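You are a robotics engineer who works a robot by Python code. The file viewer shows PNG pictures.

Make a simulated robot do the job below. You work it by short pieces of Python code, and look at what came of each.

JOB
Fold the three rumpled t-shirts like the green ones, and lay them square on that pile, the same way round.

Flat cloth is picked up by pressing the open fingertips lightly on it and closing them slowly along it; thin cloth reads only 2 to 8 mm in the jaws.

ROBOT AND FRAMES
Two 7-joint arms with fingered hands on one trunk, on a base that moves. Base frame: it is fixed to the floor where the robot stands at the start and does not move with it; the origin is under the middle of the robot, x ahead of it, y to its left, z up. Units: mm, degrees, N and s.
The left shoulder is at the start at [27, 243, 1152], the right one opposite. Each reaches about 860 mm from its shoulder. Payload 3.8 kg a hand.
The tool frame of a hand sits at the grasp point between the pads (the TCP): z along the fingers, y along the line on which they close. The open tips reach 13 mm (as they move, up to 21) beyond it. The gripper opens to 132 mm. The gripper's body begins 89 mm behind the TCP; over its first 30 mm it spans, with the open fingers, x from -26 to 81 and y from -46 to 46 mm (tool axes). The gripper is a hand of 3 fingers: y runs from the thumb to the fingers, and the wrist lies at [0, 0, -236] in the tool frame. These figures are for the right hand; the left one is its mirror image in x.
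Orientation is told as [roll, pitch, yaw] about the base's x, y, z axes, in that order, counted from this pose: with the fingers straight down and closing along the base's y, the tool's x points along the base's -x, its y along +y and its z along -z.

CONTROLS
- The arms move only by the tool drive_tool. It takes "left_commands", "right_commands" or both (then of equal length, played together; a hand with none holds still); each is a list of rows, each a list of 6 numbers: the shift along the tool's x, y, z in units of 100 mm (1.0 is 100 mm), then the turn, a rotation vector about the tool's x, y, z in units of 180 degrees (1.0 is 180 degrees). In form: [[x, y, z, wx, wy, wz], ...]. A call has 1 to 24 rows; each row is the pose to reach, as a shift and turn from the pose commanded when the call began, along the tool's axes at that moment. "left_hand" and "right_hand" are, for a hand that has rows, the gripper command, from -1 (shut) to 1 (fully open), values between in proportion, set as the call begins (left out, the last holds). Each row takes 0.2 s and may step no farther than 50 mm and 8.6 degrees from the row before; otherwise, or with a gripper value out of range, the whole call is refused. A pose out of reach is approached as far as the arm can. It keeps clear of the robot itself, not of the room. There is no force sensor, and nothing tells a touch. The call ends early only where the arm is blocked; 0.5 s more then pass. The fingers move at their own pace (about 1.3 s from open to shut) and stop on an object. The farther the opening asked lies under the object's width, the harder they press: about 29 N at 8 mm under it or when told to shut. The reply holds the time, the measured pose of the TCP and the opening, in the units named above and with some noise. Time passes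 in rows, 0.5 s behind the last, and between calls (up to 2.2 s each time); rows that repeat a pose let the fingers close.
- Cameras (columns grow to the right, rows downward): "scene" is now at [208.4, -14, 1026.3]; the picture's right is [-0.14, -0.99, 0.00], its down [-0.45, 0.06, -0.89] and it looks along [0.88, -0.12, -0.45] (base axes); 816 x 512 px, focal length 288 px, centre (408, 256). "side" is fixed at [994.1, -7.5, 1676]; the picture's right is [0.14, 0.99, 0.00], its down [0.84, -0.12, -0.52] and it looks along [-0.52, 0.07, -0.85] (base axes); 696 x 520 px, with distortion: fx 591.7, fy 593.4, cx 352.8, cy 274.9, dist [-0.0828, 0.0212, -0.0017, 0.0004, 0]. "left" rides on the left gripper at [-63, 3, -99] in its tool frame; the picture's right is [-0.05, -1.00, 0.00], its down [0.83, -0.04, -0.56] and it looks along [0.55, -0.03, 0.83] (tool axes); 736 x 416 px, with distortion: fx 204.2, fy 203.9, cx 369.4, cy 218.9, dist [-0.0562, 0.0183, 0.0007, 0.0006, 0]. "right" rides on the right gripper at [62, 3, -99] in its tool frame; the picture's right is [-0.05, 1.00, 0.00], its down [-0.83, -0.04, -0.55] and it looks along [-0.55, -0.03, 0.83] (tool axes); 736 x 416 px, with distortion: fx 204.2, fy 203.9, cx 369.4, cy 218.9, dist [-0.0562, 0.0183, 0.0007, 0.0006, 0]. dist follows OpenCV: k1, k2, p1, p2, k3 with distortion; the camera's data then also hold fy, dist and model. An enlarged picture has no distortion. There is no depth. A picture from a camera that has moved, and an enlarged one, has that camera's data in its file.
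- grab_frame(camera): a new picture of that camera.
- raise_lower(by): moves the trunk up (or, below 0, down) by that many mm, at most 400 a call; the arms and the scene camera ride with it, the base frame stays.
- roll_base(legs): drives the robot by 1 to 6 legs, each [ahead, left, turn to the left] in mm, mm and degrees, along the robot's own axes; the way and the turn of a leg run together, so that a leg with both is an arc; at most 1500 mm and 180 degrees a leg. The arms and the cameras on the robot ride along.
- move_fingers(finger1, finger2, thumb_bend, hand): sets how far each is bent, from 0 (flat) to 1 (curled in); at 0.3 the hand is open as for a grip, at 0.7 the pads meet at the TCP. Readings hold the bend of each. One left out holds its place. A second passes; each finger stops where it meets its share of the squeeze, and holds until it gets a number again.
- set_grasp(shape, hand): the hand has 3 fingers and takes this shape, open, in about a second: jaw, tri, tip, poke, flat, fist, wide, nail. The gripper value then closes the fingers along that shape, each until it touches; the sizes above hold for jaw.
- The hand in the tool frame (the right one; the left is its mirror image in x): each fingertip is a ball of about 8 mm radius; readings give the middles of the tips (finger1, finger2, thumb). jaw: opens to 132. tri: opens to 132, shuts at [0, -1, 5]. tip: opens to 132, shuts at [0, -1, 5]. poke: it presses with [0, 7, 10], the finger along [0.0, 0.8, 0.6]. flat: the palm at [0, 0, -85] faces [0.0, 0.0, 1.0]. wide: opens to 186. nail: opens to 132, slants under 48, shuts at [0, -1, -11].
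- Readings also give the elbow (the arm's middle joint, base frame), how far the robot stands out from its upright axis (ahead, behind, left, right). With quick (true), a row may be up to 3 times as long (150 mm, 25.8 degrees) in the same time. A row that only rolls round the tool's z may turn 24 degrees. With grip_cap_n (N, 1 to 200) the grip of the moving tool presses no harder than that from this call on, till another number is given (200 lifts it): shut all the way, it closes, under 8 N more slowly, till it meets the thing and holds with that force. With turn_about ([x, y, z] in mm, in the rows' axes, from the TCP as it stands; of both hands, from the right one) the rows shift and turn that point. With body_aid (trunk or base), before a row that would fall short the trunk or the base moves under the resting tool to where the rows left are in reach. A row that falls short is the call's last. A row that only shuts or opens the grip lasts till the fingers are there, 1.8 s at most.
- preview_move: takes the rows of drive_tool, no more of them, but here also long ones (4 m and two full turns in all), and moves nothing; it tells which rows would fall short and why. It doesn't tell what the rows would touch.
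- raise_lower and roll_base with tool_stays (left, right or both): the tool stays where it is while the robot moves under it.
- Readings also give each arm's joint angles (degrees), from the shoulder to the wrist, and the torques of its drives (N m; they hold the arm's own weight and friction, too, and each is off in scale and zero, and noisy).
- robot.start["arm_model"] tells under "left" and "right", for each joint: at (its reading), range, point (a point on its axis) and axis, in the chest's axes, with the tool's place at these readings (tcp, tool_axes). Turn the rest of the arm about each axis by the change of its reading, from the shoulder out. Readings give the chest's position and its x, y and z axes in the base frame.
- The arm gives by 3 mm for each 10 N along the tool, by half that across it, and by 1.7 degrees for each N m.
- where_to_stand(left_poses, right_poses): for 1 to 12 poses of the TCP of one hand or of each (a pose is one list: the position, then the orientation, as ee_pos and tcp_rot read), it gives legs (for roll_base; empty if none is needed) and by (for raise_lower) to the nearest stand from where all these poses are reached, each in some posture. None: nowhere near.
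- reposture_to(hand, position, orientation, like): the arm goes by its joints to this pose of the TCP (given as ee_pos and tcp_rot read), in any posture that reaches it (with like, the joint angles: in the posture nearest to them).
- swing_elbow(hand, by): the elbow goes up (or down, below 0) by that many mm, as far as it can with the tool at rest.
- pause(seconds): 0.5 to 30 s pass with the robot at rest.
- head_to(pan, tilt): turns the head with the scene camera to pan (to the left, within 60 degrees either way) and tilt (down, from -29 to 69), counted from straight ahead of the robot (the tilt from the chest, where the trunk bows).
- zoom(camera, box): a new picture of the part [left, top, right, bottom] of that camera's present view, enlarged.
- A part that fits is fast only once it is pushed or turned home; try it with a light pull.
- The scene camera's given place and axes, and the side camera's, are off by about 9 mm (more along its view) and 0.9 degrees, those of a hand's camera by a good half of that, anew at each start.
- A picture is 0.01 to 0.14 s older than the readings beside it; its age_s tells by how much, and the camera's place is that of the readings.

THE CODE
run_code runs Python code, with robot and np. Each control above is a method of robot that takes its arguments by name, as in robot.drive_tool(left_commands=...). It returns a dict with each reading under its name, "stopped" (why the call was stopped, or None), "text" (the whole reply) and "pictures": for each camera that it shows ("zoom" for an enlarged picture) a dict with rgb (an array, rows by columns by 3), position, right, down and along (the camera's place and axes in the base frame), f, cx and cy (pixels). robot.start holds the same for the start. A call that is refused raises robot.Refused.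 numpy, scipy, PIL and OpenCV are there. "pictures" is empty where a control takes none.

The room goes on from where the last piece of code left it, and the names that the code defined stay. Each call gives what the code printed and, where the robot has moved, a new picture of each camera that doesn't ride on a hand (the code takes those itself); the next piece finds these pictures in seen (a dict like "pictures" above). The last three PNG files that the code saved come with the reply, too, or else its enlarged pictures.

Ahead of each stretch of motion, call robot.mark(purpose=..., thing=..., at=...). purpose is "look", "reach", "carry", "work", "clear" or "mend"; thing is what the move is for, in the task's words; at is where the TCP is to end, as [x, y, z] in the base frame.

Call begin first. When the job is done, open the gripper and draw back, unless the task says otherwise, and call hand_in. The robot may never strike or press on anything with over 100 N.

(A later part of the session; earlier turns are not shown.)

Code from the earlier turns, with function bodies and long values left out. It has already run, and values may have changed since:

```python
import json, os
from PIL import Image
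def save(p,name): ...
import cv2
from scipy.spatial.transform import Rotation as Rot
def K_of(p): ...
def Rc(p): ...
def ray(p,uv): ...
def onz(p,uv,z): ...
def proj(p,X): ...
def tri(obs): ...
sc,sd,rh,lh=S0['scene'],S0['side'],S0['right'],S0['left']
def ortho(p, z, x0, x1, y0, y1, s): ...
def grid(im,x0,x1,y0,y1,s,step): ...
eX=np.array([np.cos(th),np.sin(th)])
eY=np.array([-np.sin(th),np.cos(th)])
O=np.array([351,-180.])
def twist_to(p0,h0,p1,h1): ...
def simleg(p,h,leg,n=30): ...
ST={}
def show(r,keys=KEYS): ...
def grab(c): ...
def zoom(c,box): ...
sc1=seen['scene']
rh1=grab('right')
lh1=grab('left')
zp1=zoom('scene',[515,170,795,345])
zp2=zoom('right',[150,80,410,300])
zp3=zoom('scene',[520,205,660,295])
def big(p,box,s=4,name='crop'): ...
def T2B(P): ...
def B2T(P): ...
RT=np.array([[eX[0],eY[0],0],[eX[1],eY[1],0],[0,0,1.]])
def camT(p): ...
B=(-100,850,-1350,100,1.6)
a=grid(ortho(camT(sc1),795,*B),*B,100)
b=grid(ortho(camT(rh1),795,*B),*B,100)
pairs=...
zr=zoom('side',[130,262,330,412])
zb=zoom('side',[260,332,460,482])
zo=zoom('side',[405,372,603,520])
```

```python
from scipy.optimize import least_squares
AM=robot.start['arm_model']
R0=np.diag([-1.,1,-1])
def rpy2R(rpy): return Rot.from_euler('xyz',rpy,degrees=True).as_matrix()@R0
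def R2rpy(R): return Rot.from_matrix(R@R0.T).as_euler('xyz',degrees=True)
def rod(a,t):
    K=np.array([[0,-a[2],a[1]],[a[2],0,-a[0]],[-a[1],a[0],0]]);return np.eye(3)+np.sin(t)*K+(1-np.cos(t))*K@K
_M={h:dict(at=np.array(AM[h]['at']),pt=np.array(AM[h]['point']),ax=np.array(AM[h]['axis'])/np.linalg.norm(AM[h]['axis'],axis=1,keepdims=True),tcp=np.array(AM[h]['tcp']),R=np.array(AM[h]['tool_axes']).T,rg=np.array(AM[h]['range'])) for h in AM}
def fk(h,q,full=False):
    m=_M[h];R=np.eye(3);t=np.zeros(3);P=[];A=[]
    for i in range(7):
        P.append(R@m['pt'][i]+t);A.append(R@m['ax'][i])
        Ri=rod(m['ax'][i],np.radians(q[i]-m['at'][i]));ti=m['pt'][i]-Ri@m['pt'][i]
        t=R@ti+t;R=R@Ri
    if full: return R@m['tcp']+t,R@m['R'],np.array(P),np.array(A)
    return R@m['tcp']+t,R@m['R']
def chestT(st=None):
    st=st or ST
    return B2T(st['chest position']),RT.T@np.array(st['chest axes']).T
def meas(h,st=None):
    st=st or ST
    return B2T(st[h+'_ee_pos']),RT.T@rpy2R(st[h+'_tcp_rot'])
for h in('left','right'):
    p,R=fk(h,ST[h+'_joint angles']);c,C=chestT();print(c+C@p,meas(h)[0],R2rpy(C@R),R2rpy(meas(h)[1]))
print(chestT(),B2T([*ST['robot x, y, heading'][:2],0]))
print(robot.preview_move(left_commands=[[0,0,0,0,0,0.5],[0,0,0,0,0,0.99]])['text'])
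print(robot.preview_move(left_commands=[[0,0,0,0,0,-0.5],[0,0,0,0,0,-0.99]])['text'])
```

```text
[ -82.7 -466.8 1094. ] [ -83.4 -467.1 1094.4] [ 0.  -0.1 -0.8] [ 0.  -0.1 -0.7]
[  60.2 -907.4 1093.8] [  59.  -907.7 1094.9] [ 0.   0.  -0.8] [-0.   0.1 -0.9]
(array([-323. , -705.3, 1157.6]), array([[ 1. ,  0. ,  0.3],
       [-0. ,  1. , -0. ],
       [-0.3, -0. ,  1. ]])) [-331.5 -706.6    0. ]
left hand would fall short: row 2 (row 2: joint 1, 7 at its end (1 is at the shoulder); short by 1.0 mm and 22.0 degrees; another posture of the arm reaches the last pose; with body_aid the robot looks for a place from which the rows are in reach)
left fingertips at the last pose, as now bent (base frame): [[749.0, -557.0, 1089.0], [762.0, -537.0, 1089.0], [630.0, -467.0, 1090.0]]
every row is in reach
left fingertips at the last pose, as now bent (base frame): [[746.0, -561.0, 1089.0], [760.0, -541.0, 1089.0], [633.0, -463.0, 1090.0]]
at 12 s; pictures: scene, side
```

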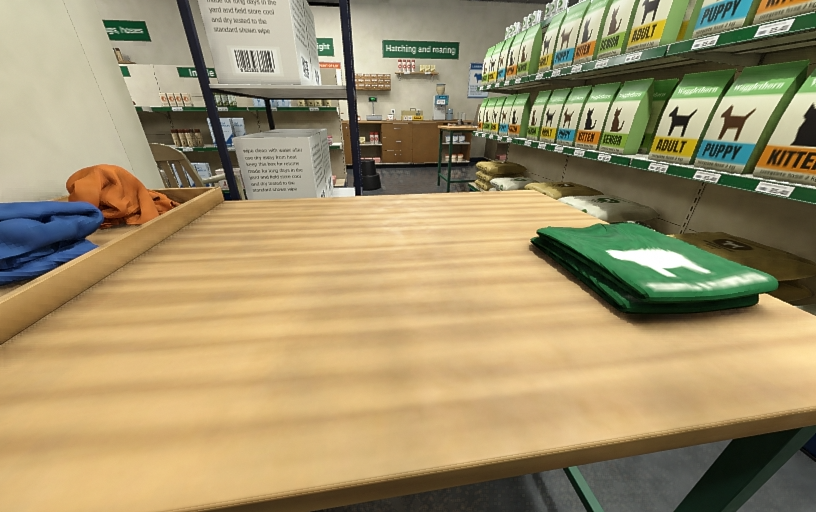

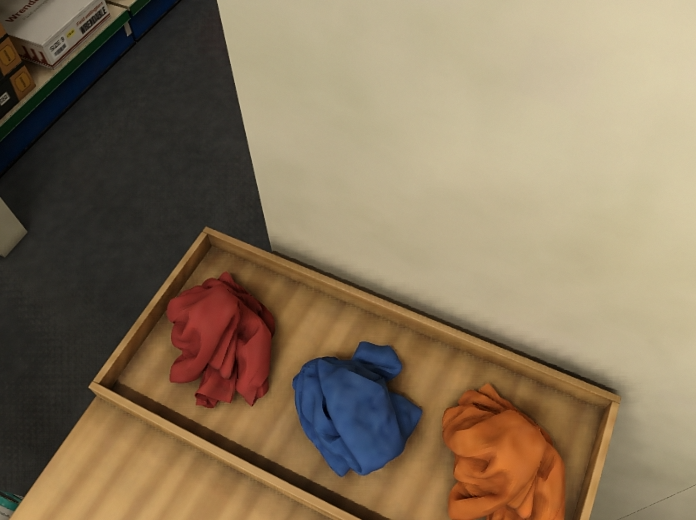

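```python
from scipy.interpolate import PchipInterpolator
from scipy.spatial.transform import Slerp
def ori(yaw=0,tilt=0,az=0):
    # fingers down, turned by yaw about z; then fingers tilted by 'tilt' toward table azimuth 'az'
    Rz=Rot.from_euler('z',yaw,degrees=True).as_matrix()@R0
    a=np.radians(az);ax=np.array([np.sin(a),-np.cos(a),0])
    return rod(ax,np.radians(tilt))@Rz
def ik(h,p,R,q0,chest=None,w=0.02):
    c,C=chest or chestT();pc=C.T@(np.array(p,float)-c);Rr=C.T@R;rg=_M[h]['rg'];q=np.array(q0,float)
    for it in range(120):
        pp,RR,P,A=fk(h,q,True)
        e=np.r_[pc-pp,200*Rot.from_matrix(Rr@RR.T).as_rotvec()]
        if np.linalg.norm(e)<0.3: break
        J=np.vstack([np.cross(A,pp-P).T,200*A.T])
        mid=rg.mean(1);half=(rg[:,1]-rg[:,0])/2;u=(q-mid)/half
        Wi=np.diag(np.clip(1-u**4,0.02,1))
        dq=Wi@J.T@np.linalg.solve(J@Wi@J.T+100*np.eye(6),e)
        dq*=min(1,0.2/np.abs(dq).max())
        q=np.clip(q+np.degrees(dq),rg[:,0]+3,rg[:,1]-3)
    return q,np.linalg.norm(e)
c,C=chestT();ch=(c+np.array([70,0,0]),C)
for h,s,yaws in(('left',1,(0,90,180,-90)),('right',-1,(180,90,0,-90))):
    q0=ST[h+'_joint angles']
    for y in yaws:
        out=[]
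        for X,t in((50,0),(200,0),(350,0),(450,25),(520,45)):
            q,e=ik(h,[X,c[1]+s*200,810],ori(y,t),q0,ch);out.append(f"{X}:{e:.0f} j567={q[4]:.0f},{q[5]:.0f},{q[6]:.0f}")
        print(h,y,out)
zz=zoom('side',[180,330,296,417]);save(zz,'z1')
zz=zoom('side',[150,330,266,417]);save(zz,'z2')
```

```text
left 0 ['50:47 j567=-101,47,-2', '200:123 j567=-76,47,-33', '350:271 j567=-53,50,-59', '450:321 j567=-82,27,-33', '520:392 j567=-149,23,34']
left 90 ['50:47 j567=-101,47,88', '200:123 j567=-76,47,57', '350:271 j567=-53,50,31', '450:321 j567=-82,27,57', '520:392 j567=-149,23,124']
left 180 ['50:76 j567=-102,43,-169', '200:224 j567=-80,50,-169', '350:451 j567=-62,70,-169', '450:355 j567=-101,18,-169', '520:392 j567=-149,23,-146']
left -90 ['50:47 j567=-101,47,-92', '200:123 j567=-76,47,-123', '350:271 j567=-53,50,-149', '450:321 j567=-82,27,-123', '520:392 j567=-149,23,-56']
right 180 ['50:0 j567=66,-92,168', '200:0 j567=72,-89,148', '350:0 j567=72,-87,122', '450:0 j567=48,-67,121', '520:0 j567=25,-46,119']
right 90 ['50:0 j567=66,-91,-102', '200:0 j567=72,-89,-122', '350:0 j567=74,-86,-148', '450:0 j567=61,-61,-144', '520:0 j567=47,-37,-133']
right 0 ['50:0 j567=66,-91,-11', '200:0 j567=71,-90,-32', '350:0 j567=71,-87,-58', '450:0 j567=54,-65,-57', '520:0 j567=38,-42,-50']
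right -90 ['50:0 j567=67,-89,79', '200:0 j567=72,-89,58', '350:0 j567=71,-87,32', '450:0 j567=50,-67,32', '520:0 j567=31,-45,34']
at 12 s; pictures: z1.png, z2.png
```

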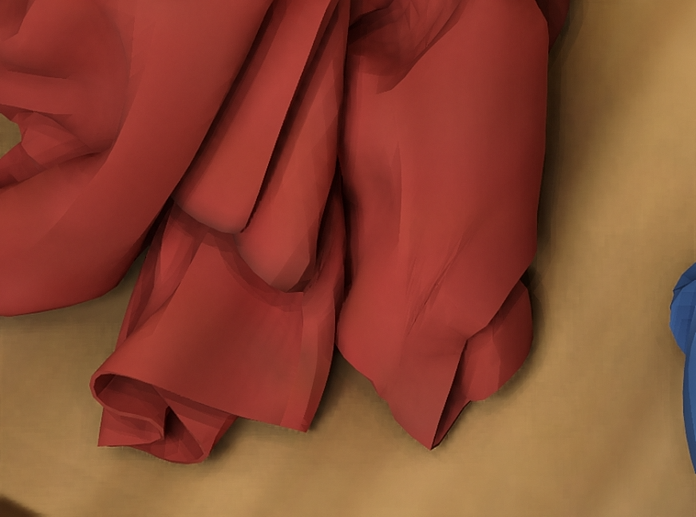

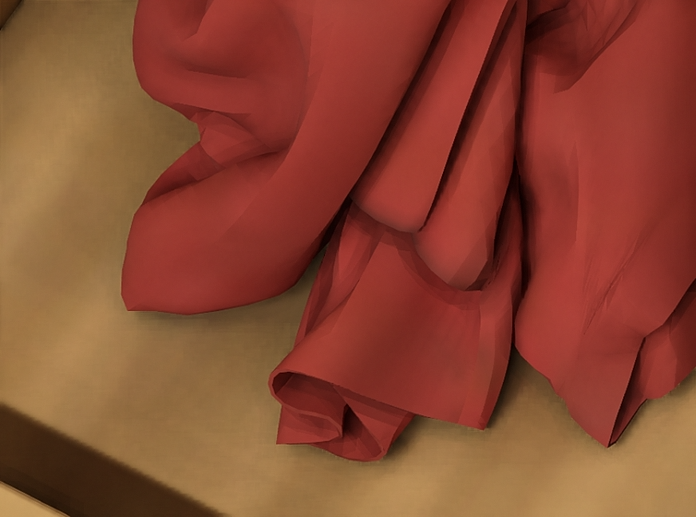

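```python
zzT=camT(zz)
for z in(805,820,835):
    print(z,onz(zzT,[(272,378),(486,428),(278,443),(400,340),(610,445),(126,309)],z)[:,:2].ravel())
B=(-50,750,-400,50,1)
a=grid(ortho(camT(sd),815,*B),*B,100);b=grid(ortho(camT(rh),815,*B),*B,100)
Image.fromarray(np.hstack([a,b])).save('a.png')
CMD={h:meas(h) for h in('left','right')}
def rel(h,poses,ref=None):
    p0,Rr=ref or CMD[h]
    return [[float(x) for x in np.r_[Rr.T@(np.array(p)-p0)/100,Rot.from_matrix(Rr.T@R).as_rotvec()/np.pi]] for p,R in poses]
for yaw in (0,90):
    print(robot.preview_move(left_commands=rel('left',[([50,-300,1050],ori(yaw)),([150,-250,830],ori(yaw))]))['text'])
rng=np.random.default_rng(0)
qR=np.array(ST['right_joint angles'])
p,R=fk('right',qR);Mi=np.diag([1,-1,1.])
for sg in ([1,1,1,1,1,1,1],[1,1,-1,1,-1,1,-1],[1,1,-1,1,-1,-1,-1],[1,1,-1,1,-1,-1,1],[1,1,1,1,1,-1,1]):
    pp,RR=fk('left',qR*sg);print(sg,pp,Mi@p,(Mi@R@np.diag([-1,1,1.])-RR).round(1).ravel())
```

```text
805 [ 139.9 -257.6  198.2 -244.8  151.3 -271.9  164.7 -234.   229.9 -234.7   93.9 -258.3]
820 [ 146.1 -260.7  203.4 -248.2  157.3 -274.7  170.5 -237.6  234.6 -238.3  100.9 -261.4]
835 [ 152.3 -263.9  208.6 -251.6  163.3 -277.6  176.3 -241.1  239.2 -241.8  107.9 -264.6]
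every row is in reach
left fingertips at the last pose, as now bent (base frame): [[587.0, -142.0, 824.0], [574.0, -162.0, 824.0], [704.0, -235.0, 825.0]]
every row is in reach
left fingertips at the last pose, as now bent (base frame): [[591.0, -248.0, 824.0], [611.0, -261.0, 824.0], [683.0, -131.0, 825.0]]
[1, 1, 1, 1, 1, 1, 1] [389.6 196.4  35.6] [389.7 196.4  35.7] [ 0. -0.  0. -0.  0.  0.  0. -0. -0.]
[1, 1, -1, 1, -1, 1, -1] [-81.3 559.6  88.2] [389.7 196.4  35.7] [ 0.8  1.   0.4  0.9 -0.7 -0.3  0.6 -0.1 -0.1]
[1, 1, -1, 1, -1, -1, -1] [140.6 409.7 448.1] [389.7 196.4  35.7] [ 1.3 -0.6 -0.5  1.  -0.9  0.3  0.4  0.8 -1.6]
[1, 1, -1, 1, -1, -1, 1] [140.7 409.8 448.1] [389.7 196.4  35.7] [ 0.9 -0.7 -0.5  0.8 -1.5  0.3  0.8  0.6 -1.6]
[1, 1, 1, 1, 1, -1, 1] [241.6 331.9 436.8] [389.7 196.4  35.7] [ 0.1  0.4  0.6 -0.5 -1.6 -0.6  0.2  0.7 -1.7]
at 12 s; pictures: scene, side, a.png
```

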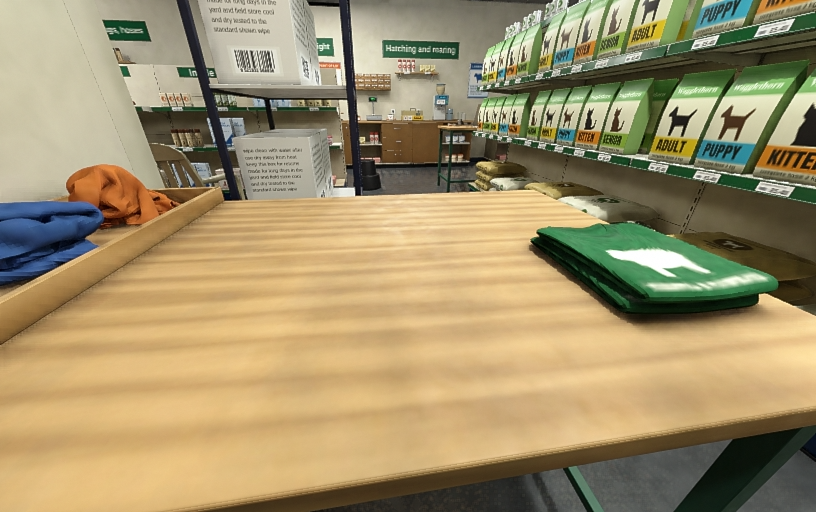

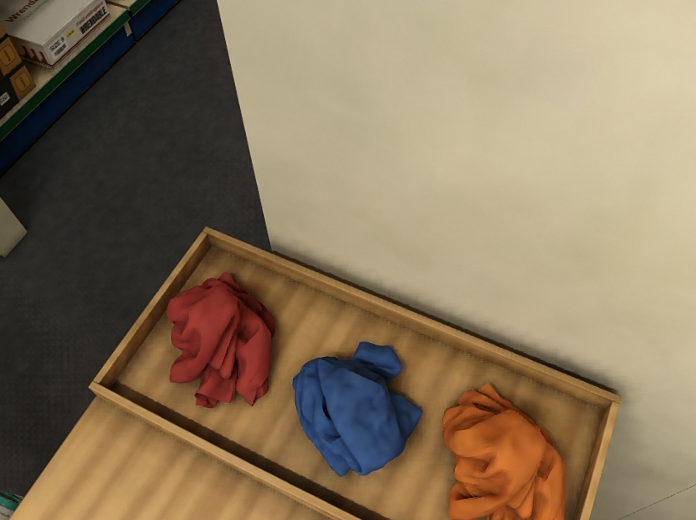

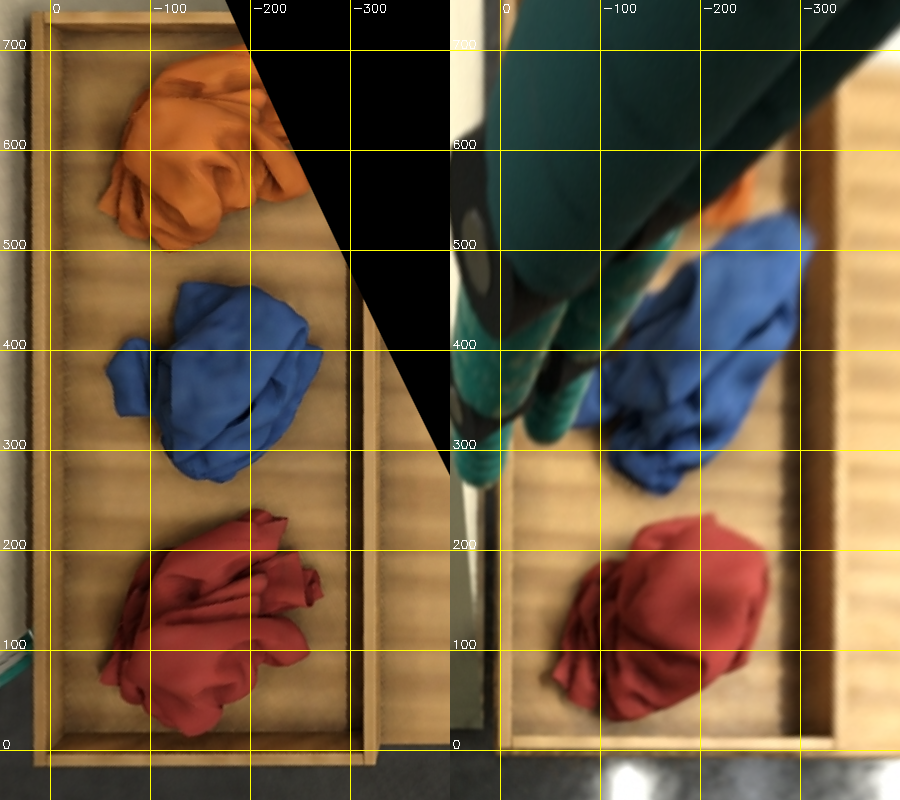

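```python
def pv(L=None,R=None,**kw):
    a={}
    if L: a['left_commands']=rel('left',L)
    if R: a['right_commands']=rel('right',R)
    t=robot.preview_move(**a,**kw)['text'];print(' | '.join(l for l in t.split('\n') if 'fingertips' not in l));return t
pv([([100,-320,1000],ori(-90)),([175,-250,815],ori(-90)),([175,-280,1100],ori(-90,20,0)),([200,-620,1500],ori(-90,75,-20))])
pv([([300,-460,815],ori(-90))])
pv([([300,-460,815],ori(0))])
pv([([450,-460,815],ori(0,45))])
pv([([100,-460,1000],ori(-90)),([250,-460,815],ori(-170))])
pv([([100,-460,1000],ori(90)),([250,-460,815],ori(170))])
pv(R=[([100,-900,1000],ori(90)),([250,-900,815],ori(179))])
pv(R=[([100,-900,1000],ori(-90)),([250,-900,815],ori(-179))])
pv(R=[([200,-700,900],ori(0,80,30))])
pv(R=[([100,-900,1000],ori(-90,30,30)),([200,-700,900],ori(-150,80,30))])
```

```text
left hand would fall short: row 2, 4 (row 2: joint 1, 7 at its end (1 is at the shoulder); short by 32.0 mm and 0.0 degrees; another posture of the arm reaches the last pose; with body_aid the robot looks for a place from which the rows are in reach)
left hand would fall short: row 1 (row 1: joint 1, 2 at its end (1 is at the shoulder); short by 195.0 mm and 36.0 degrees; another posture of the arm reaches the last pose; with body_aid the robot looks for a place from which the rows are in reach)
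left hand would fall short: row 1 (row 1: joint 1, 2 at its end (1 is at the shoulder); short by 198.0 mm and 0.0 degrees; another posture of the arm reaches the last pose; with body_aid the robot looks for a place from which the rows are in reach)
left hand would fall short: row 1 (row 1: joint 1, 2 at its end (1 is at the shoulder); short by 243.0 mm and 18.0 degrees; another posture of the arm reaches the last pose; with body_aid the robot looks for a place from which the rows are in reach)
left hand would fall short: row 2 (row 2: joint 1, 2 at its end (1 is at the shoulder); short by 160.0 mm and 54.0 degrees; another posture of the arm reaches the last pose; with body_aid the robot looks for a place from which the rows are in reach)
left hand would fall short: row 2 (row 2: joint 1, 2 at its end (1 is at the shoulder); short by 160.0 mm and 54.0 degrees; another posture of the arm reaches the last pose; with body_aid the robot looks for a place from which the rows are in reach)
right hand would fall short: row 2 (row 2: joint 7 at its end (1 is at the shoulder); short by 111.0 mm and 41.0 degrees; another posture of the arm reaches the last pose; with body_aid the robot looks for a place from which the rows are in reach)
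every row is in reach
every row is in reach
every row is in reach
at 12 s; pictures: scene, side
```

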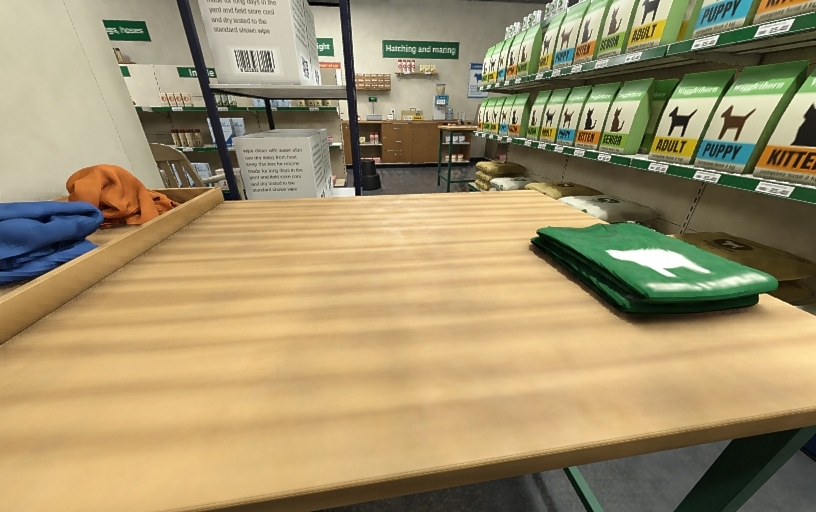

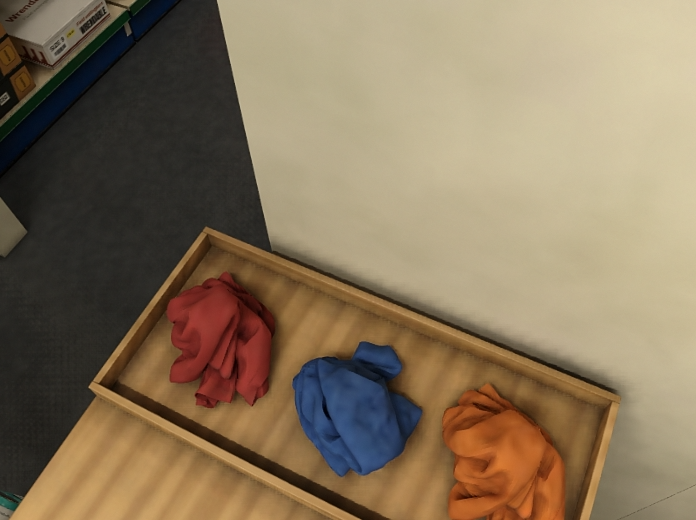

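```python
HS=('left','right')
def sync(r,hands=HS):
    ST.update({k:v for k,v in r.items() if k not in('pictures','text')})
    for h in hands: CMD[h]=meas(h)
def st():
    for h in HS:
        p,R=meas(h);print(h,p,'err',p-CMD[h][0],'z',(R[:,2]*100).round()/100,'w',ST[h+'_grip_width'],'q',np.round(ST[h+'_joint angles']))
    print('t',ST['t'],'base',B2T([*ST['robot x, y, heading'][:2],0])[:2],round(ST['robot x, y, heading'][2]-56.4,1),'chest',chestT()[0],'stopped',ST.get('stopped'))
def mark(purpose,thing,p): robot.mark(purpose=purpose,thing=thing,at=[float(round(x)) for x in T2B(np.array(p,float))])
def repost(h,p,R,like):
    r=robot.reposture_to(hand=h,position=[float(x) for x in T2B(np.array(p,float))],orientation=[float(x) for x in R2rpy(RT@R)],like=[float(x) for x in like]);sync(r);return r
tgt=np.array([165,-275,975.]);Rg=ori(-90)
q,e=ik('left',tgt,Rg,[70,60,-48,90,-100,90,-120]);print(q,e)
q2,e=ik('left',[175,-250,815],Rg,q);print(q2,e)
q3,e=ik('left',[200,-620,1500],ori(-90,75,-20),q2);print(q3,e)
mark('reach','red t-shirt',[175,-250,815])
r=repost('left',tgt,Rg,q);st();print(r['text'][-300:])
l2_=grab('left');save(l2_,'left')
```

```text
[  68.9   83.1  -43.2   88.5  -88.6   97.3 -156.8] 0.20361638134425977
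[  55.3   73.9  -45.8   79.2  -98.    81.3 -163.3] 0.10100440228521385
[ 124.6   56.2  -34.6   93.2 -116.5   89.3 -117.3] 0.001975083508915217
left [ 165.9 -274.9  976.8] err [0. 0. 0.] z [ 0.  0. -1.] w 132.1 q [  69.   83.  -43.   88.  -88.   98. -157.]
right [  58.6 -907.9 1095.4] err [0. 0. 0.] z [-0.  0. -1.] w 131.9 q [  98.   70.  -48.  116.  110. -108.  -17.]
t 15.5 base [-331.4 -706.7] -0.7 chest [-322.3 -705.  1155.2] stopped None
9.6, 1226.3]
trunk travel left (down, up): [-452.0, 29.0]
robot x, y, heading: [756.2, -847.1, 55.7]
stands out: [573.0, 280.0, 585.0, 525.0]
chest position: [759.9, -838.6, 1155.2]
chest axes: [[0.5462, 0.7963, -0.2598], [-0.8246, 0.5657, 0.0], [0.1469, 0.2142, 0.9657]]
head pan, tilt: [-7.8, 26.9]
at 15 s; pictures: scene, side, left.png
```

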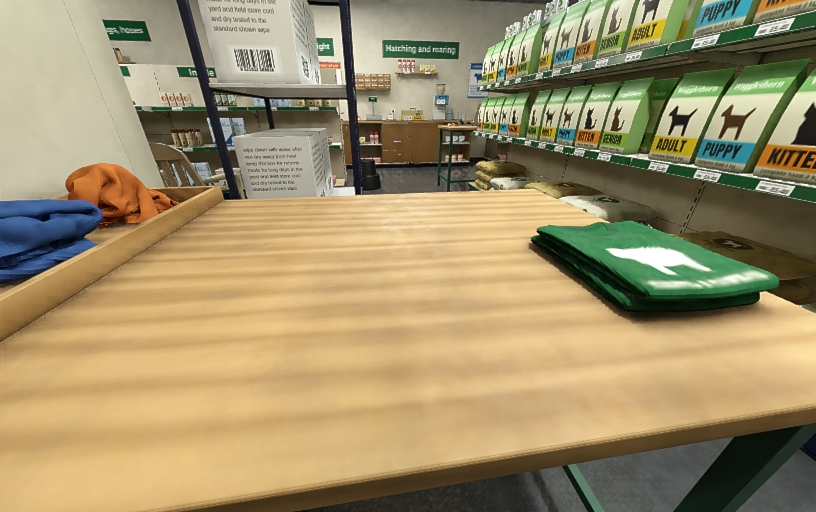

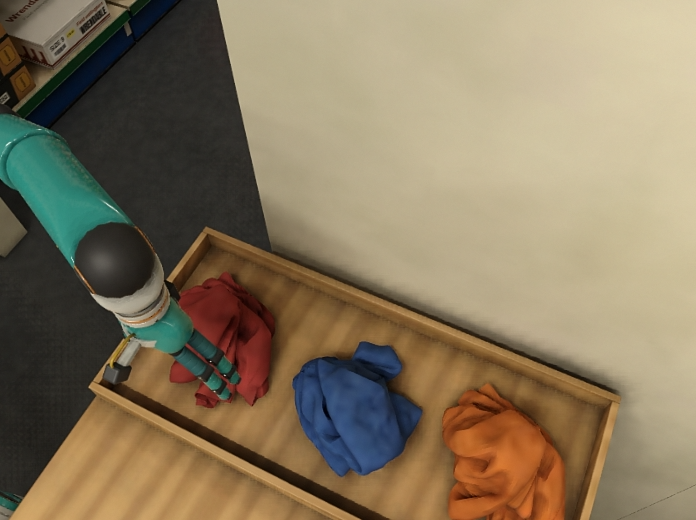

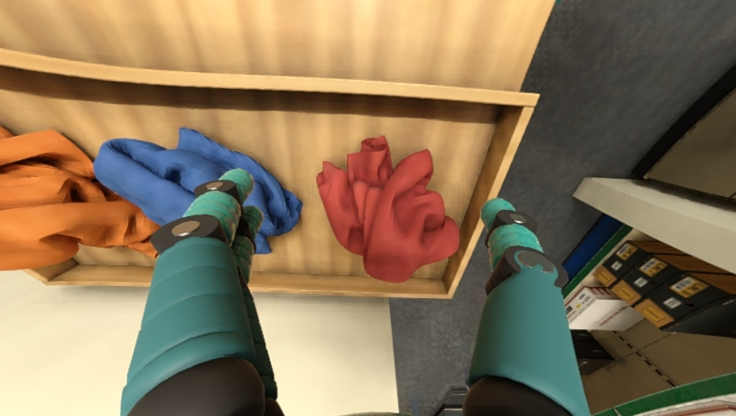

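```python
zl=zoom('left',[290,110,467,210]);save(zl,'z1')
zs=zoom('side',[150,330,266,417]);save(zs,'z2')
def tips(h):
    p,R=meas(h);return p+np.array(ST[h+'_fingertips'])@R.T
print(tips('left'),proj(camT(zs),tips('left')))
zl2=zoom('left',[400,60,577,160]);save(zl2,'z3')
```

```text
[[ 239.9 -287.5  972.5]
 [ 240.3 -263.1  972.1]
 [  90.5 -275.3  973.2]] [[ 407.4  417.1]
 [ 470.5  320.2]
 [-131.    90.3]]
at 15 s; pictures: z1.png, z2.png, z3.png
```

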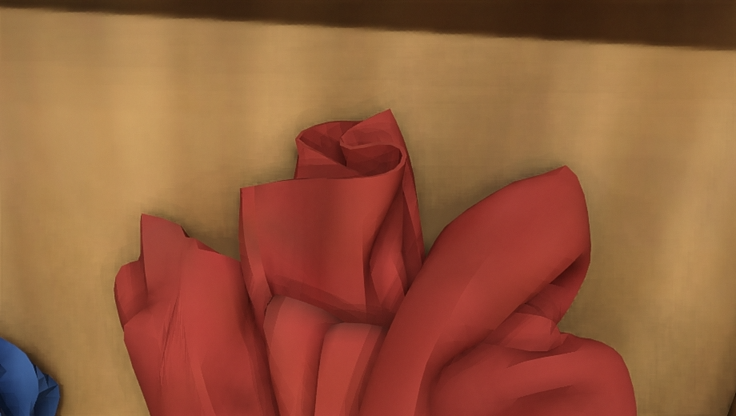

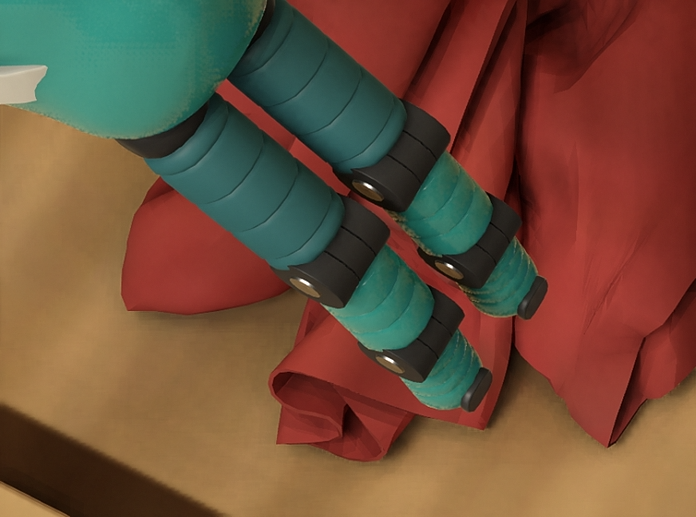

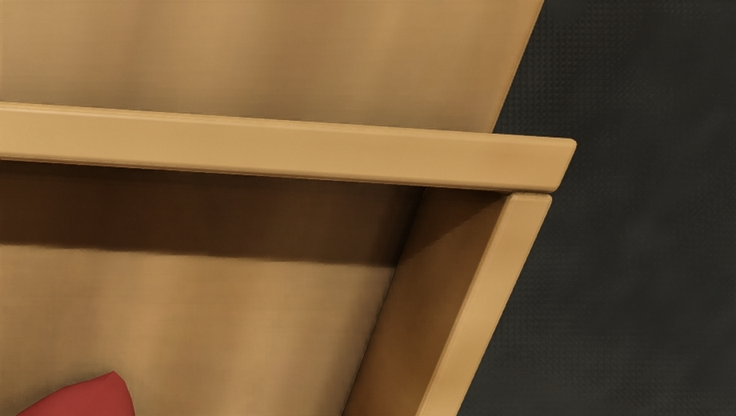

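```python
print(zl['along']-l2_['along'],zl['right']-l2_['right'],zl['f'],zl['cx'],zl['cy'],np.abs(zl['along']-l2_['along']).max())
zt=zoom('left',[190,150,296,240]);save(zt,'z1')
zt2=zoom('left',[450,180,573,250]);save(zt2,'z2')
zt3=zoom('right',[450,150,573,240]);zt4=zoom('right',[200,170,323,240])
print(proj(camT(zt),tips('left')),proj(camT(zt2),tips('left')),proj(camT(zt3),tips('right')),proj(camT(zt4),tips('right')))
def dots(p,P,rad=8):
    im=p['rgb'].copy();q=p
    for X in np.reshape(P,(-1,3)):
        u=proj(q,X)[0];d=(X-q['position'])@q['along']
        if d>0 and np.abs(u).max()<3000: cv2.circle(im,(int(round(u[0])),int(round(u[1]))),max(2,int(round(rad*q['f']/d))),(255,255,0),1)
    return im
A=[dots(camT(zt),tips('left')),dots(camT(zt2),tips('left')),dots(camT(zt3),tips('right')),dots(camT(zt4),tips('right'))]
print([a.shape for a in A])
def tile(A,n=2):
    H=max(a.shape[0] for a in A);W=max(a.shape[1] for a in A)
    A=[np.pad(a,((0,H-a.shape[0]),(0,W-a.shape[1]),(0,0))) for a in A]
    while len(A)%n: A.append(A[0]*0)
    return np.vstack([np.hstack(A[i:i+n]) for i in range(0,len(A),n)])
os.remove('z1.png');os.remove('z2.png')
Image.fromarray(tile(A)).save('a.png')
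```

```text
[0. 0. 0.] [0. 0. 0.] 825.0 329.9 452.0 0.0
[[ 340.4  173.1]
 [ 396.1  336.9]
 [1517.1  314.3]] [[-1227.9    46.1]
 [-1157.1   254.2]
 [  267.    225.4]] [[ 299.6  163.4]
 [ 243.8  333.3]
 [-865.5  305.6]] [[1749.7   90.6]
 [1678.   309.2]
 [ 251.2  273.5]]
[(416, 736, 3), (416, 736, 3), (416, 736, 3), (416, 736, 3)]
at 15 s; pictures: a.png
```

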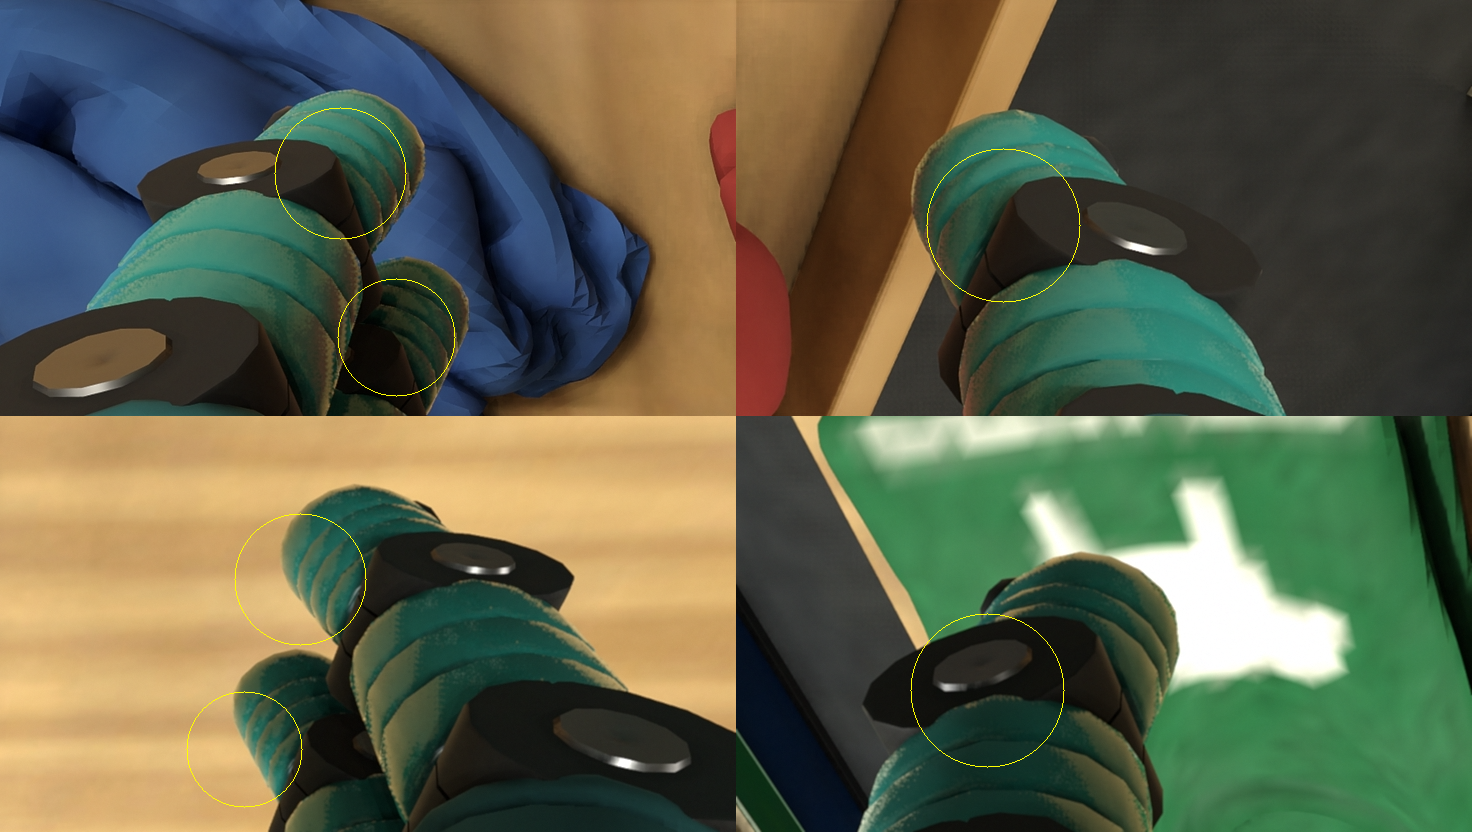

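```python
CN=['scene','side','left','right'];OFF={c:np.zeros(6) for c in CN}
def fix(p,c,off=None):
    o=OFF[c] if off is None else off
    q=camT(p);R=Rc(q);q['position']=q['position']+R@o[:3];R2=R@Rot.from_rotvec(np.radians(o[3:])).as_matrix()
    q['right'],q['down'],q['along']=R2.T;return q
KN=[] # known: (cam,name,X,uv,sigma_px)
TIE={} # id: [(cam,name,uv,sigma)]
tl,tr=tips('left'),tips('right')
KN+=[(zs,'side',tl[0],(447,385),8),(zs,'side',tl[1],(505,290),8),(zt,'left',tl[0],(348,165),12),(zt,'left',tl[1],(400,325),12),(zt2,'left',tl[2],(266,198),14),(zt3,'right',tr[0],(358,145),12),(zt3,'right',tr[1],(302,302),12),(zt4,'right',tr[2],(355,222),14)]
for i,(u,v) in enumerate([((486,428),(243,188)),((278,443),(389,110)),((610,445),(141,214)),((126,309),(567,166))]): TIE['red%d'%i]=[(zz,'side',u,3),(zl,'left',v,3)]
TIE['trayB']=[(sd,'side',(89,386),1.2),(zl2,'left',(576,141),3),(lh1,'left',(283,71),2),(rh,'right',(305,239),1.5),(sc,'scene',(579,230),1.2)]
TIE['trayA']=[(sd,'side',(206,228),1.2),(sc,'scene',(594,362),1.5),(rh,'right',(378,98),1.5),(l2_,'left',(452,298),1.2)]
TIE['trayC']=[(sd,'side',(619,397),1.2),(l2_,'left',(47,285),1.5)]
TIE['tabR']=[(sc,'scene',(571,169),.7),(rh1,'right',(173,95),1),(zp2,'right',(166,29),2)]
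for k,(u,v) in pairs.items(): TIE['pile '+k]=[(zp1,'scene',u,3 if 'near' not in k else 10),(zp2,'right',v,3 if 'near' not in k else 6)]
PL=[] # points on the table plane along edges: (cam,name,uv,sigma,edge)
PL+=[(sc1,'scene',u,1,'near') for u in[(170,511),(500,457),(815,406)]]+[(sc1,'scene',u,1,'far') for u in[(222,201),(535,190)]]
PL+=[(rh1,'right',u,1,'near') for u in[(173,95),(400,74),(700,48)]]+[(rh1,'right',u,1,'far') for u in[(290,324),(480,320)]]
PL+=[(lh1,'left',u,1,'near') for u in[(290,72),(500,86),(700,88)]]+[(sd,'side',u,1.5,'near') for u in[(95,398),(12,519)]]+[(zl2,'left',u,3,'near') for u in[(493,132),(543,2)]]+[(sc,'scene',u,1,'near') for u in[(571,169),(573.5,226)]]
PRI={'scene':[6,6,10,.6,.6,.6],'side':[6,6,10,.6,.6,.6],'left':[4,4,5,.4,.4,.4],'right':[4,4,5,.4,.4,.4]}
TAB=np.array([795,-8,730,0.])
def BA(verbose=True):
    global TAB
    ids=list(TIE);X0=[tri([(fix(p,c),u) for p,c,u,s in TIE[i]])[0] for i in ids]
    x0=np.r_[np.concatenate([OFF[c] for c in CN]),TAB,np.ravel(X0)]
    def res(x):
        o={c:x[6*i:6*i+6] for i,c in enumerate(CN)};tb=x[24:28];Xs=x[28:].reshape(-1,3);cache={}
        def F(p,c):
            if id(p) not in cache: cache[id(p)]=fix(p,c,o[c])
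            return cache[id(p)]
        r=[o[c]/PRI[c] for c in CN]
        for p,c,X,u,s in KN: r.append((proj(F(p,c),X)[0]-u)/s)
        for i,X in zip(ids,Xs):
            for p,c,u,s in TIE[i]: r.append((proj(F(p,c),X)[0]-u)/s)
        for p,c,u,s,e in PL:
            x_=tb[1] if e=='near' else tb[2];q=F(p,c);d=np.array([tb[3]/1000,1,0]);P0=np.array([x_-tb[3]*-0.7*-1,0,tb[0]])
            n=np.cross(d,P0-q['position']);n/=np.linalg.norm(n);r.append([ray(q,u)[0]@n*q['f']/s])
        r.append([(Xs[ids.index('tabR')][2]-tb[0])/1.0])
        r.append([(Xs[ids.index('trayA')][2]-Xs[ids.index('trayB')][2])/1.0,(Xs[ids.index('trayA')][2]-Xs[ids.index('trayC')][2])/1.0])
        if ZK: r.append([(tb[0]-ZK[0])/ZK[1]])
        return np.concatenate(r)
    s=least_squares(res,x0,loss='soft_l1',x_scale='jac');x=s.x
    for i,c in enumerate(CN): OFF[c]=x[6*i:6*i+6]
    TAB=x[24:28];cov=np.linalg.inv(s.jac.T@s.jac)
    if verbose:
        for c in CN: print(c,OFF[c].round(2).tolist())
        print('table',TAB,np.sqrt(np.diag(cov)[24:28]),'rms',np.sqrt((s.fun**2).mean()),np.abs(s.fun).max())
        for i,X in zip(ids,x[28:].reshape(-1,3)): print(i,X)
    return s
ZK=None
s=BA()
```

```text
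scene [2.03, 1.88, 4.93, 0.32, -0.16, 0.02]
side [-0.67, -0.19, -9.57, -0.5, -0.31, 0.4]
left [-0.5, 2.1, -0.02, -0.01, 0.05, 0.18]
right [-7.61, 3.45, -2.92, -0.53, -0.46, -0.3]
table [799.4   0.6 743.4   6.9] [ 3.8  5.3 11.3  3.9] rms 0.6063343409706701 3.6788090375192346
red0 [ 193.6 -256.4  801.8]
red1 [ 148.6 -284.5  808.8]
red2 [ 226.9 -247.2  805.2]
red3 [  91.8 -271.1  810.6]
trayB [  -3.  -339.   840.2]
trayA [ -1.9 -10.7 840.9]
trayC [729.9 -11.3 841.1]
tabR [  -12.7 -1251.6   799.5]
pile near-left [  101.6 -1021.2   839.5]
pile near-right [  108.2 -1208.5   838.7]
pile far-left [  311.5 -1017.    834.3]
pile collar L [  343.2 -1060.1   829. ]
pile collar R [  345.6 -1169.    828.9]
pile dog nose [  222.8 -1075.3   834.4]
pile front foot [  138.9 -1102.8   836.7]
pile hind foot [  142.6 -1158.1   835.2]
at 15 s; pictures: none, as the robot has not moved
```

```python
def gv(w): return float(np.clip(w/66-1,-1,1))
def curve(h,wps,N=400,start=None):
    P=[np.array((start or CMD[h])[0],float)];Rs=[(start or CMD[h])[1]]
    for w in wps:
        P.append(np.array(w[0],float));Rs.append(Rs[-1] if w[1] is None else w[1])
    return np.array(P),Rs
def plan(W,step=42,astep=7.5,ease=True,n=None,start=None):
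    # W: {hand:[(p,R),...]} with the same number of via points; smooth path through them
    D={h:curve(h,w,start=None if start is None else start[h]) for h,w in W.items()};m=len(next(iter(D.values()))[0])
    cost=np.zeros(m-1)
    for P,Rs in D.values():
        for i in range(m-1):
            cost[i]=max(cost[i],np.linalg.norm(P[i+1]-P[i])/step,np.degrees(Rot.from_matrix(Rs[i].T@Rs[i+1]).magnitude())/astep,1e-3)
    u=np.r_[0,np.cumsum(cost)];uu=np.linspace(0,u[-1],600);F={};dc=np.zeros(599)
    for h,(P,Rs) in D.items():
        f=PchipInterpolator(u,P,axis=0);sl=Slerp(u,Rot.from_matrix(np.array(Rs)));F[h]=(f,sl)
        pp=f(uu);rr=sl(uu);dc=np.maximum(dc,np.maximum(np.linalg.norm(np.diff(pp,axis=0),axis=1)/step,np.degrees((rr[:-1].inv()*rr[1:]).magnitude())/astep))
    s=np.r_[0,np.cumsum(dc+1e-9)];tot=s[-1]
    k=n or max(1,int(np.ceil(tot+(1.0 if ease and tot>2 else 0))))
    w=np.ones(k)
    if ease and k>=4: w[0]=.5;w[-1]=.5
    ss=np.cumsum(w)/w.sum()*tot;ui=np.clip(np.interp(ss,s,uu),0,u[-1])
    return {h:[(F[h][0](x),F[h][1](x).as_matrix()) for x in ui] for h in D}
def play(PP,grip=None,check=True,quiet=False,**kw):
    grip=grip or {};n=len(next(iter(PP.values())))
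    if check:
        idx=np.unique(np.linspace(0,n-1,min(n,24)).round().astype(int))
        t=robot.preview_move(**{h+'_commands':rel(h,[PP[h][i] for i in idx]) for h in PP})['text']
        if 'fall short' in t: raise RuntimeError(t)
    nc=int(np.ceil(n/24));cuts=np.linspace(0,n,nc+1).round().astype(int)
    for a,b in zip(cuts[:-1],cuts[1:]):
        args={h+'_commands':rel(h,PP[h][a:b]) for h in PP}
        if a==0:
            for h,w in grip.items(): args[h+'_hand']=gv(w)
        r=robot.drive_tool(**args,**kw);sync(r,())
        for h in PP: CMD[h]=(np.array(PP[h][b-1][0],float),PP[h][b-1][1])
        extra=[l for l in r['text'].split('\n') if l.split(':')[0] not in ST and l.strip()]
        bad=r['stopped'] or any(np.linalg.norm(meas(h)[0]-CMD[h][0])>20 for h in PP)
        if extra or bad: print('NOTE',r['stopped'],extra)
        if bad:
            st();sync(r);raise RuntimeError('stopped')
    if not quiet: st()
    return r
def go(L=None,R=None,gl=None,gr=None,hold=0,step=42,astep=7.5,ease=True,n=None,**kw):
    W={};g={}
    if L: W['left']=L
    if R: W['right']=R
    PP=plan(W,step,astep,ease,n)
    for h in PP: PP[h]+= [PP[h][-1]]*hold
    if gl is not None: g['left']=gl
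    if gr is not None: g['right']=gr
    return play(PP,g,**kw)
r=go(L=[([169,-264,860],Rg),([169,-263,822],Rg)],gl=60,step=28)
print(ST['left_fingertips'],ST['left_joint torques'])
p=grab('left');save(p,'left')
```

```text
left [ 167.7 -261.4  821. ] err [-1.3  1.6 -1. ] z [-0. -0. -1.] w 55.9 q [  57.   76.  -48.   84.  -96.   81. -160.]
right [  58.9 -907.9 1095.1] err [ 0.2  0.  -0.3] z [-0.  0. -1.] w 131.9 q [  98.   70.  -48.  116.  110. -108.  -17.]
t 17.3 base [-331.4 -706.7] -0.7 chest [-322.1 -705.1 1155.2] stopped None
[[-11.9, 33.0, 4.7], [11.4, 32.8, 4.9], [-0.2, -37.8, 3.8]] [10.63, 10.99, 6.53, 0.69, -0.01, -0.06, 0.0]
at 17 s; pictures: scene, side, left.png
```

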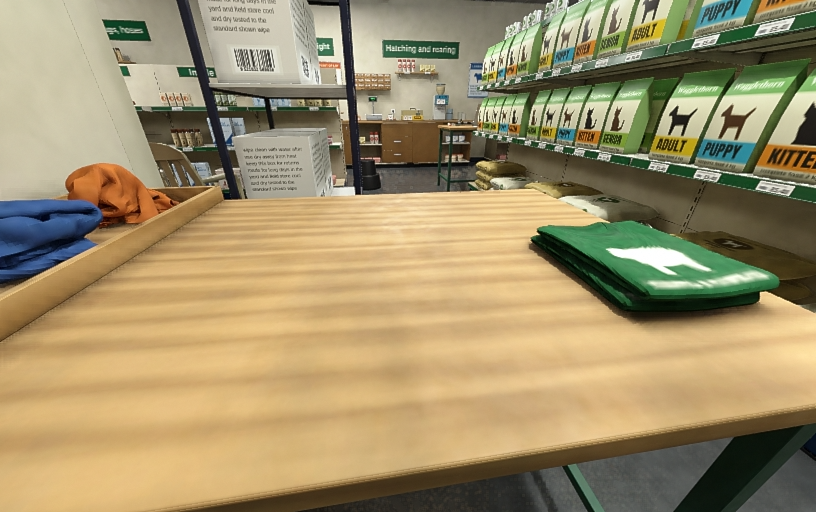

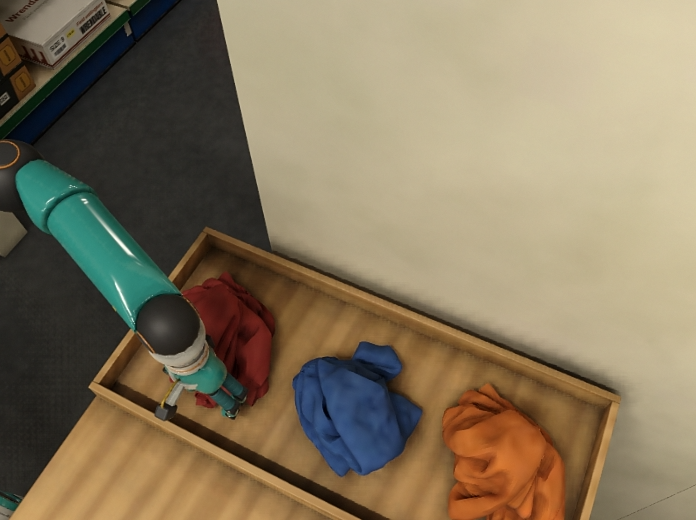

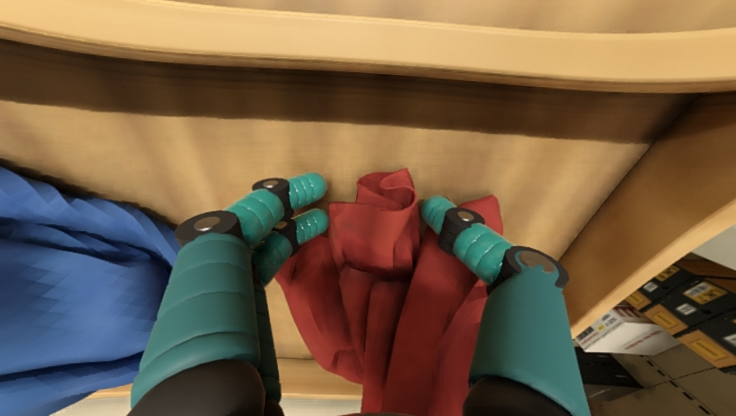

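```python
l3_=p;zl3=zoom('left',[290,150,520,280]);save(zl3,'z1')
zl4=zoom('left',[560,60,736,200]);save(zl4,'z2')
```

```text
at 17 s; pictures: z1.png, z2.png
```

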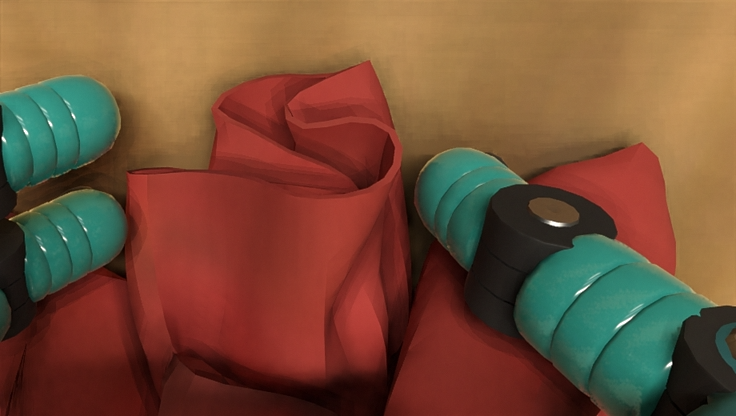

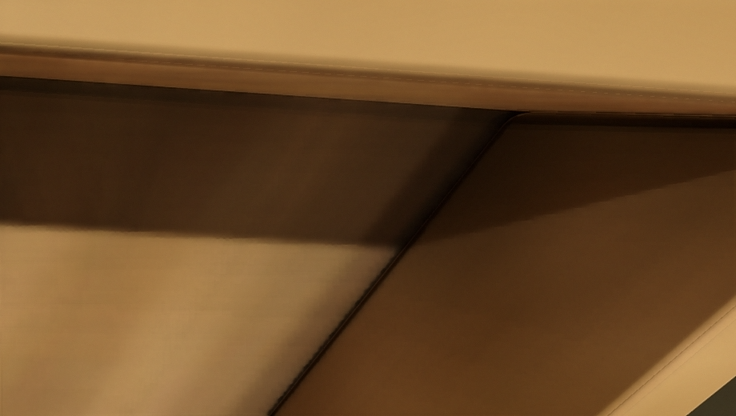

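```python
TIE['red0'].append((zl3,'left',(128,171),3));TIE['red1'].append((zl3,'left',(370,61),3));TIE['red3'].append((zl3,'left',(642,143),4))
TIE['floor']=[(zl4,'left',(402,247),3),(zl2,'left',(394,265),2)]
tl=tips('left');print(proj(fix(zl3,'left'),tl))
KN+=[(zl3,'left',tl[0],(78,119),5),(zl3,'left',tl[1],(88,228),5),(zl3,'left',tl[2],(460,193),6)]
s=BA()
```

```text
[[ 78.8 134. ]
 [ 91.9 238.6]
 [453.8 207.7]]
scene [2.11, 2.05, 6.13, 0.38, -0.15, 0.06]
side [-1.48, -0.21, -7.55, -0.52, -0.26, 0.37]
left [-0.35, 5.21, 0.82, 0.56, -0.03, 0.1]
right [-7.66, 3.36, -2.83, -0.59, -0.43, -0.27]
table [800.3   1.6 743.4   7.2] [ 3.7  5.2 11.4  3.9] rms 0.6555148919792939 3.96954105433025
red0 [ 194.5 -256.5  803.4]
red1 [ 148.2 -283.9  806.8]
red2 [ 227.2 -246.9  805.6]
red3 [  90.5 -269.7  805.9]
trayB [  -3.  -338.4  840.3]
trayA [ -1.2 -11.4 840.7]
trayC [729.1 -11.1 840.8]
tabR [  -12.3 -1250.2   800.4]
pile near-left [  102.1 -1020.9   839.4]
pile near-right [  108.9 -1208.3   838.3]
pile far-left [  311.8 -1016.9   834.4]
pile collar L [  343.6 -1059.9   829.1]
pile collar R [  346.  -1168.8   828.9]
pile dog nose [  223.3 -1075.1   834.3]
pile front foot [  139.5 -1102.5   836.5]
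pile hind foot [  143.2 -1157.8   834.9]
floor [  10.2 -305.4  803.7]
at 17 s; pictures: none, as the robot has not moved
```

```python
r=go(L=[([170,-261,817],Rg)],gl=0,hold=3)
print(ST['left_fingertips'],ST['left_joint torques'],ST['left_bend'])
save(zoom('left',[240,130,500,277]),'z1')
Rh=ori(-90,75,-20)
pv([([165,-270,1000],Rg),([170,-290,1300],ori(-90,35,-10)),([190,-600,1530],Rh)])
```

```text
left [ 168.7 -259.7  816. ] err [-1.3  1.3 -1. ] z [ 0. -0. -1.] w 16.9 q [  56.   76.  -48.   83.  -97.   80. -160.]
right [  58.9 -907.9 1095. ] err [ 0.2  0.  -0.4] z [-0.  0. -1.] w 131.9 q [  98.   70.  -48.  116.  110. -108.  -17.]
t 18.6 base [-331.4 -706.7] -0.7 chest [-322.1 -705.1 1155.2] stopped None
[[-11.8, 17.8, 5.5], [11.6, 16.4, 5.4], [0.4, -17.6, 3.7]] [11.21, 10.94, 6.23, 0.53, 0.09, -0.03, -0.03] [0.64, 0.64, 0.65]
every row is in reach
at 20 s; pictures: scene, side, z1.png
```

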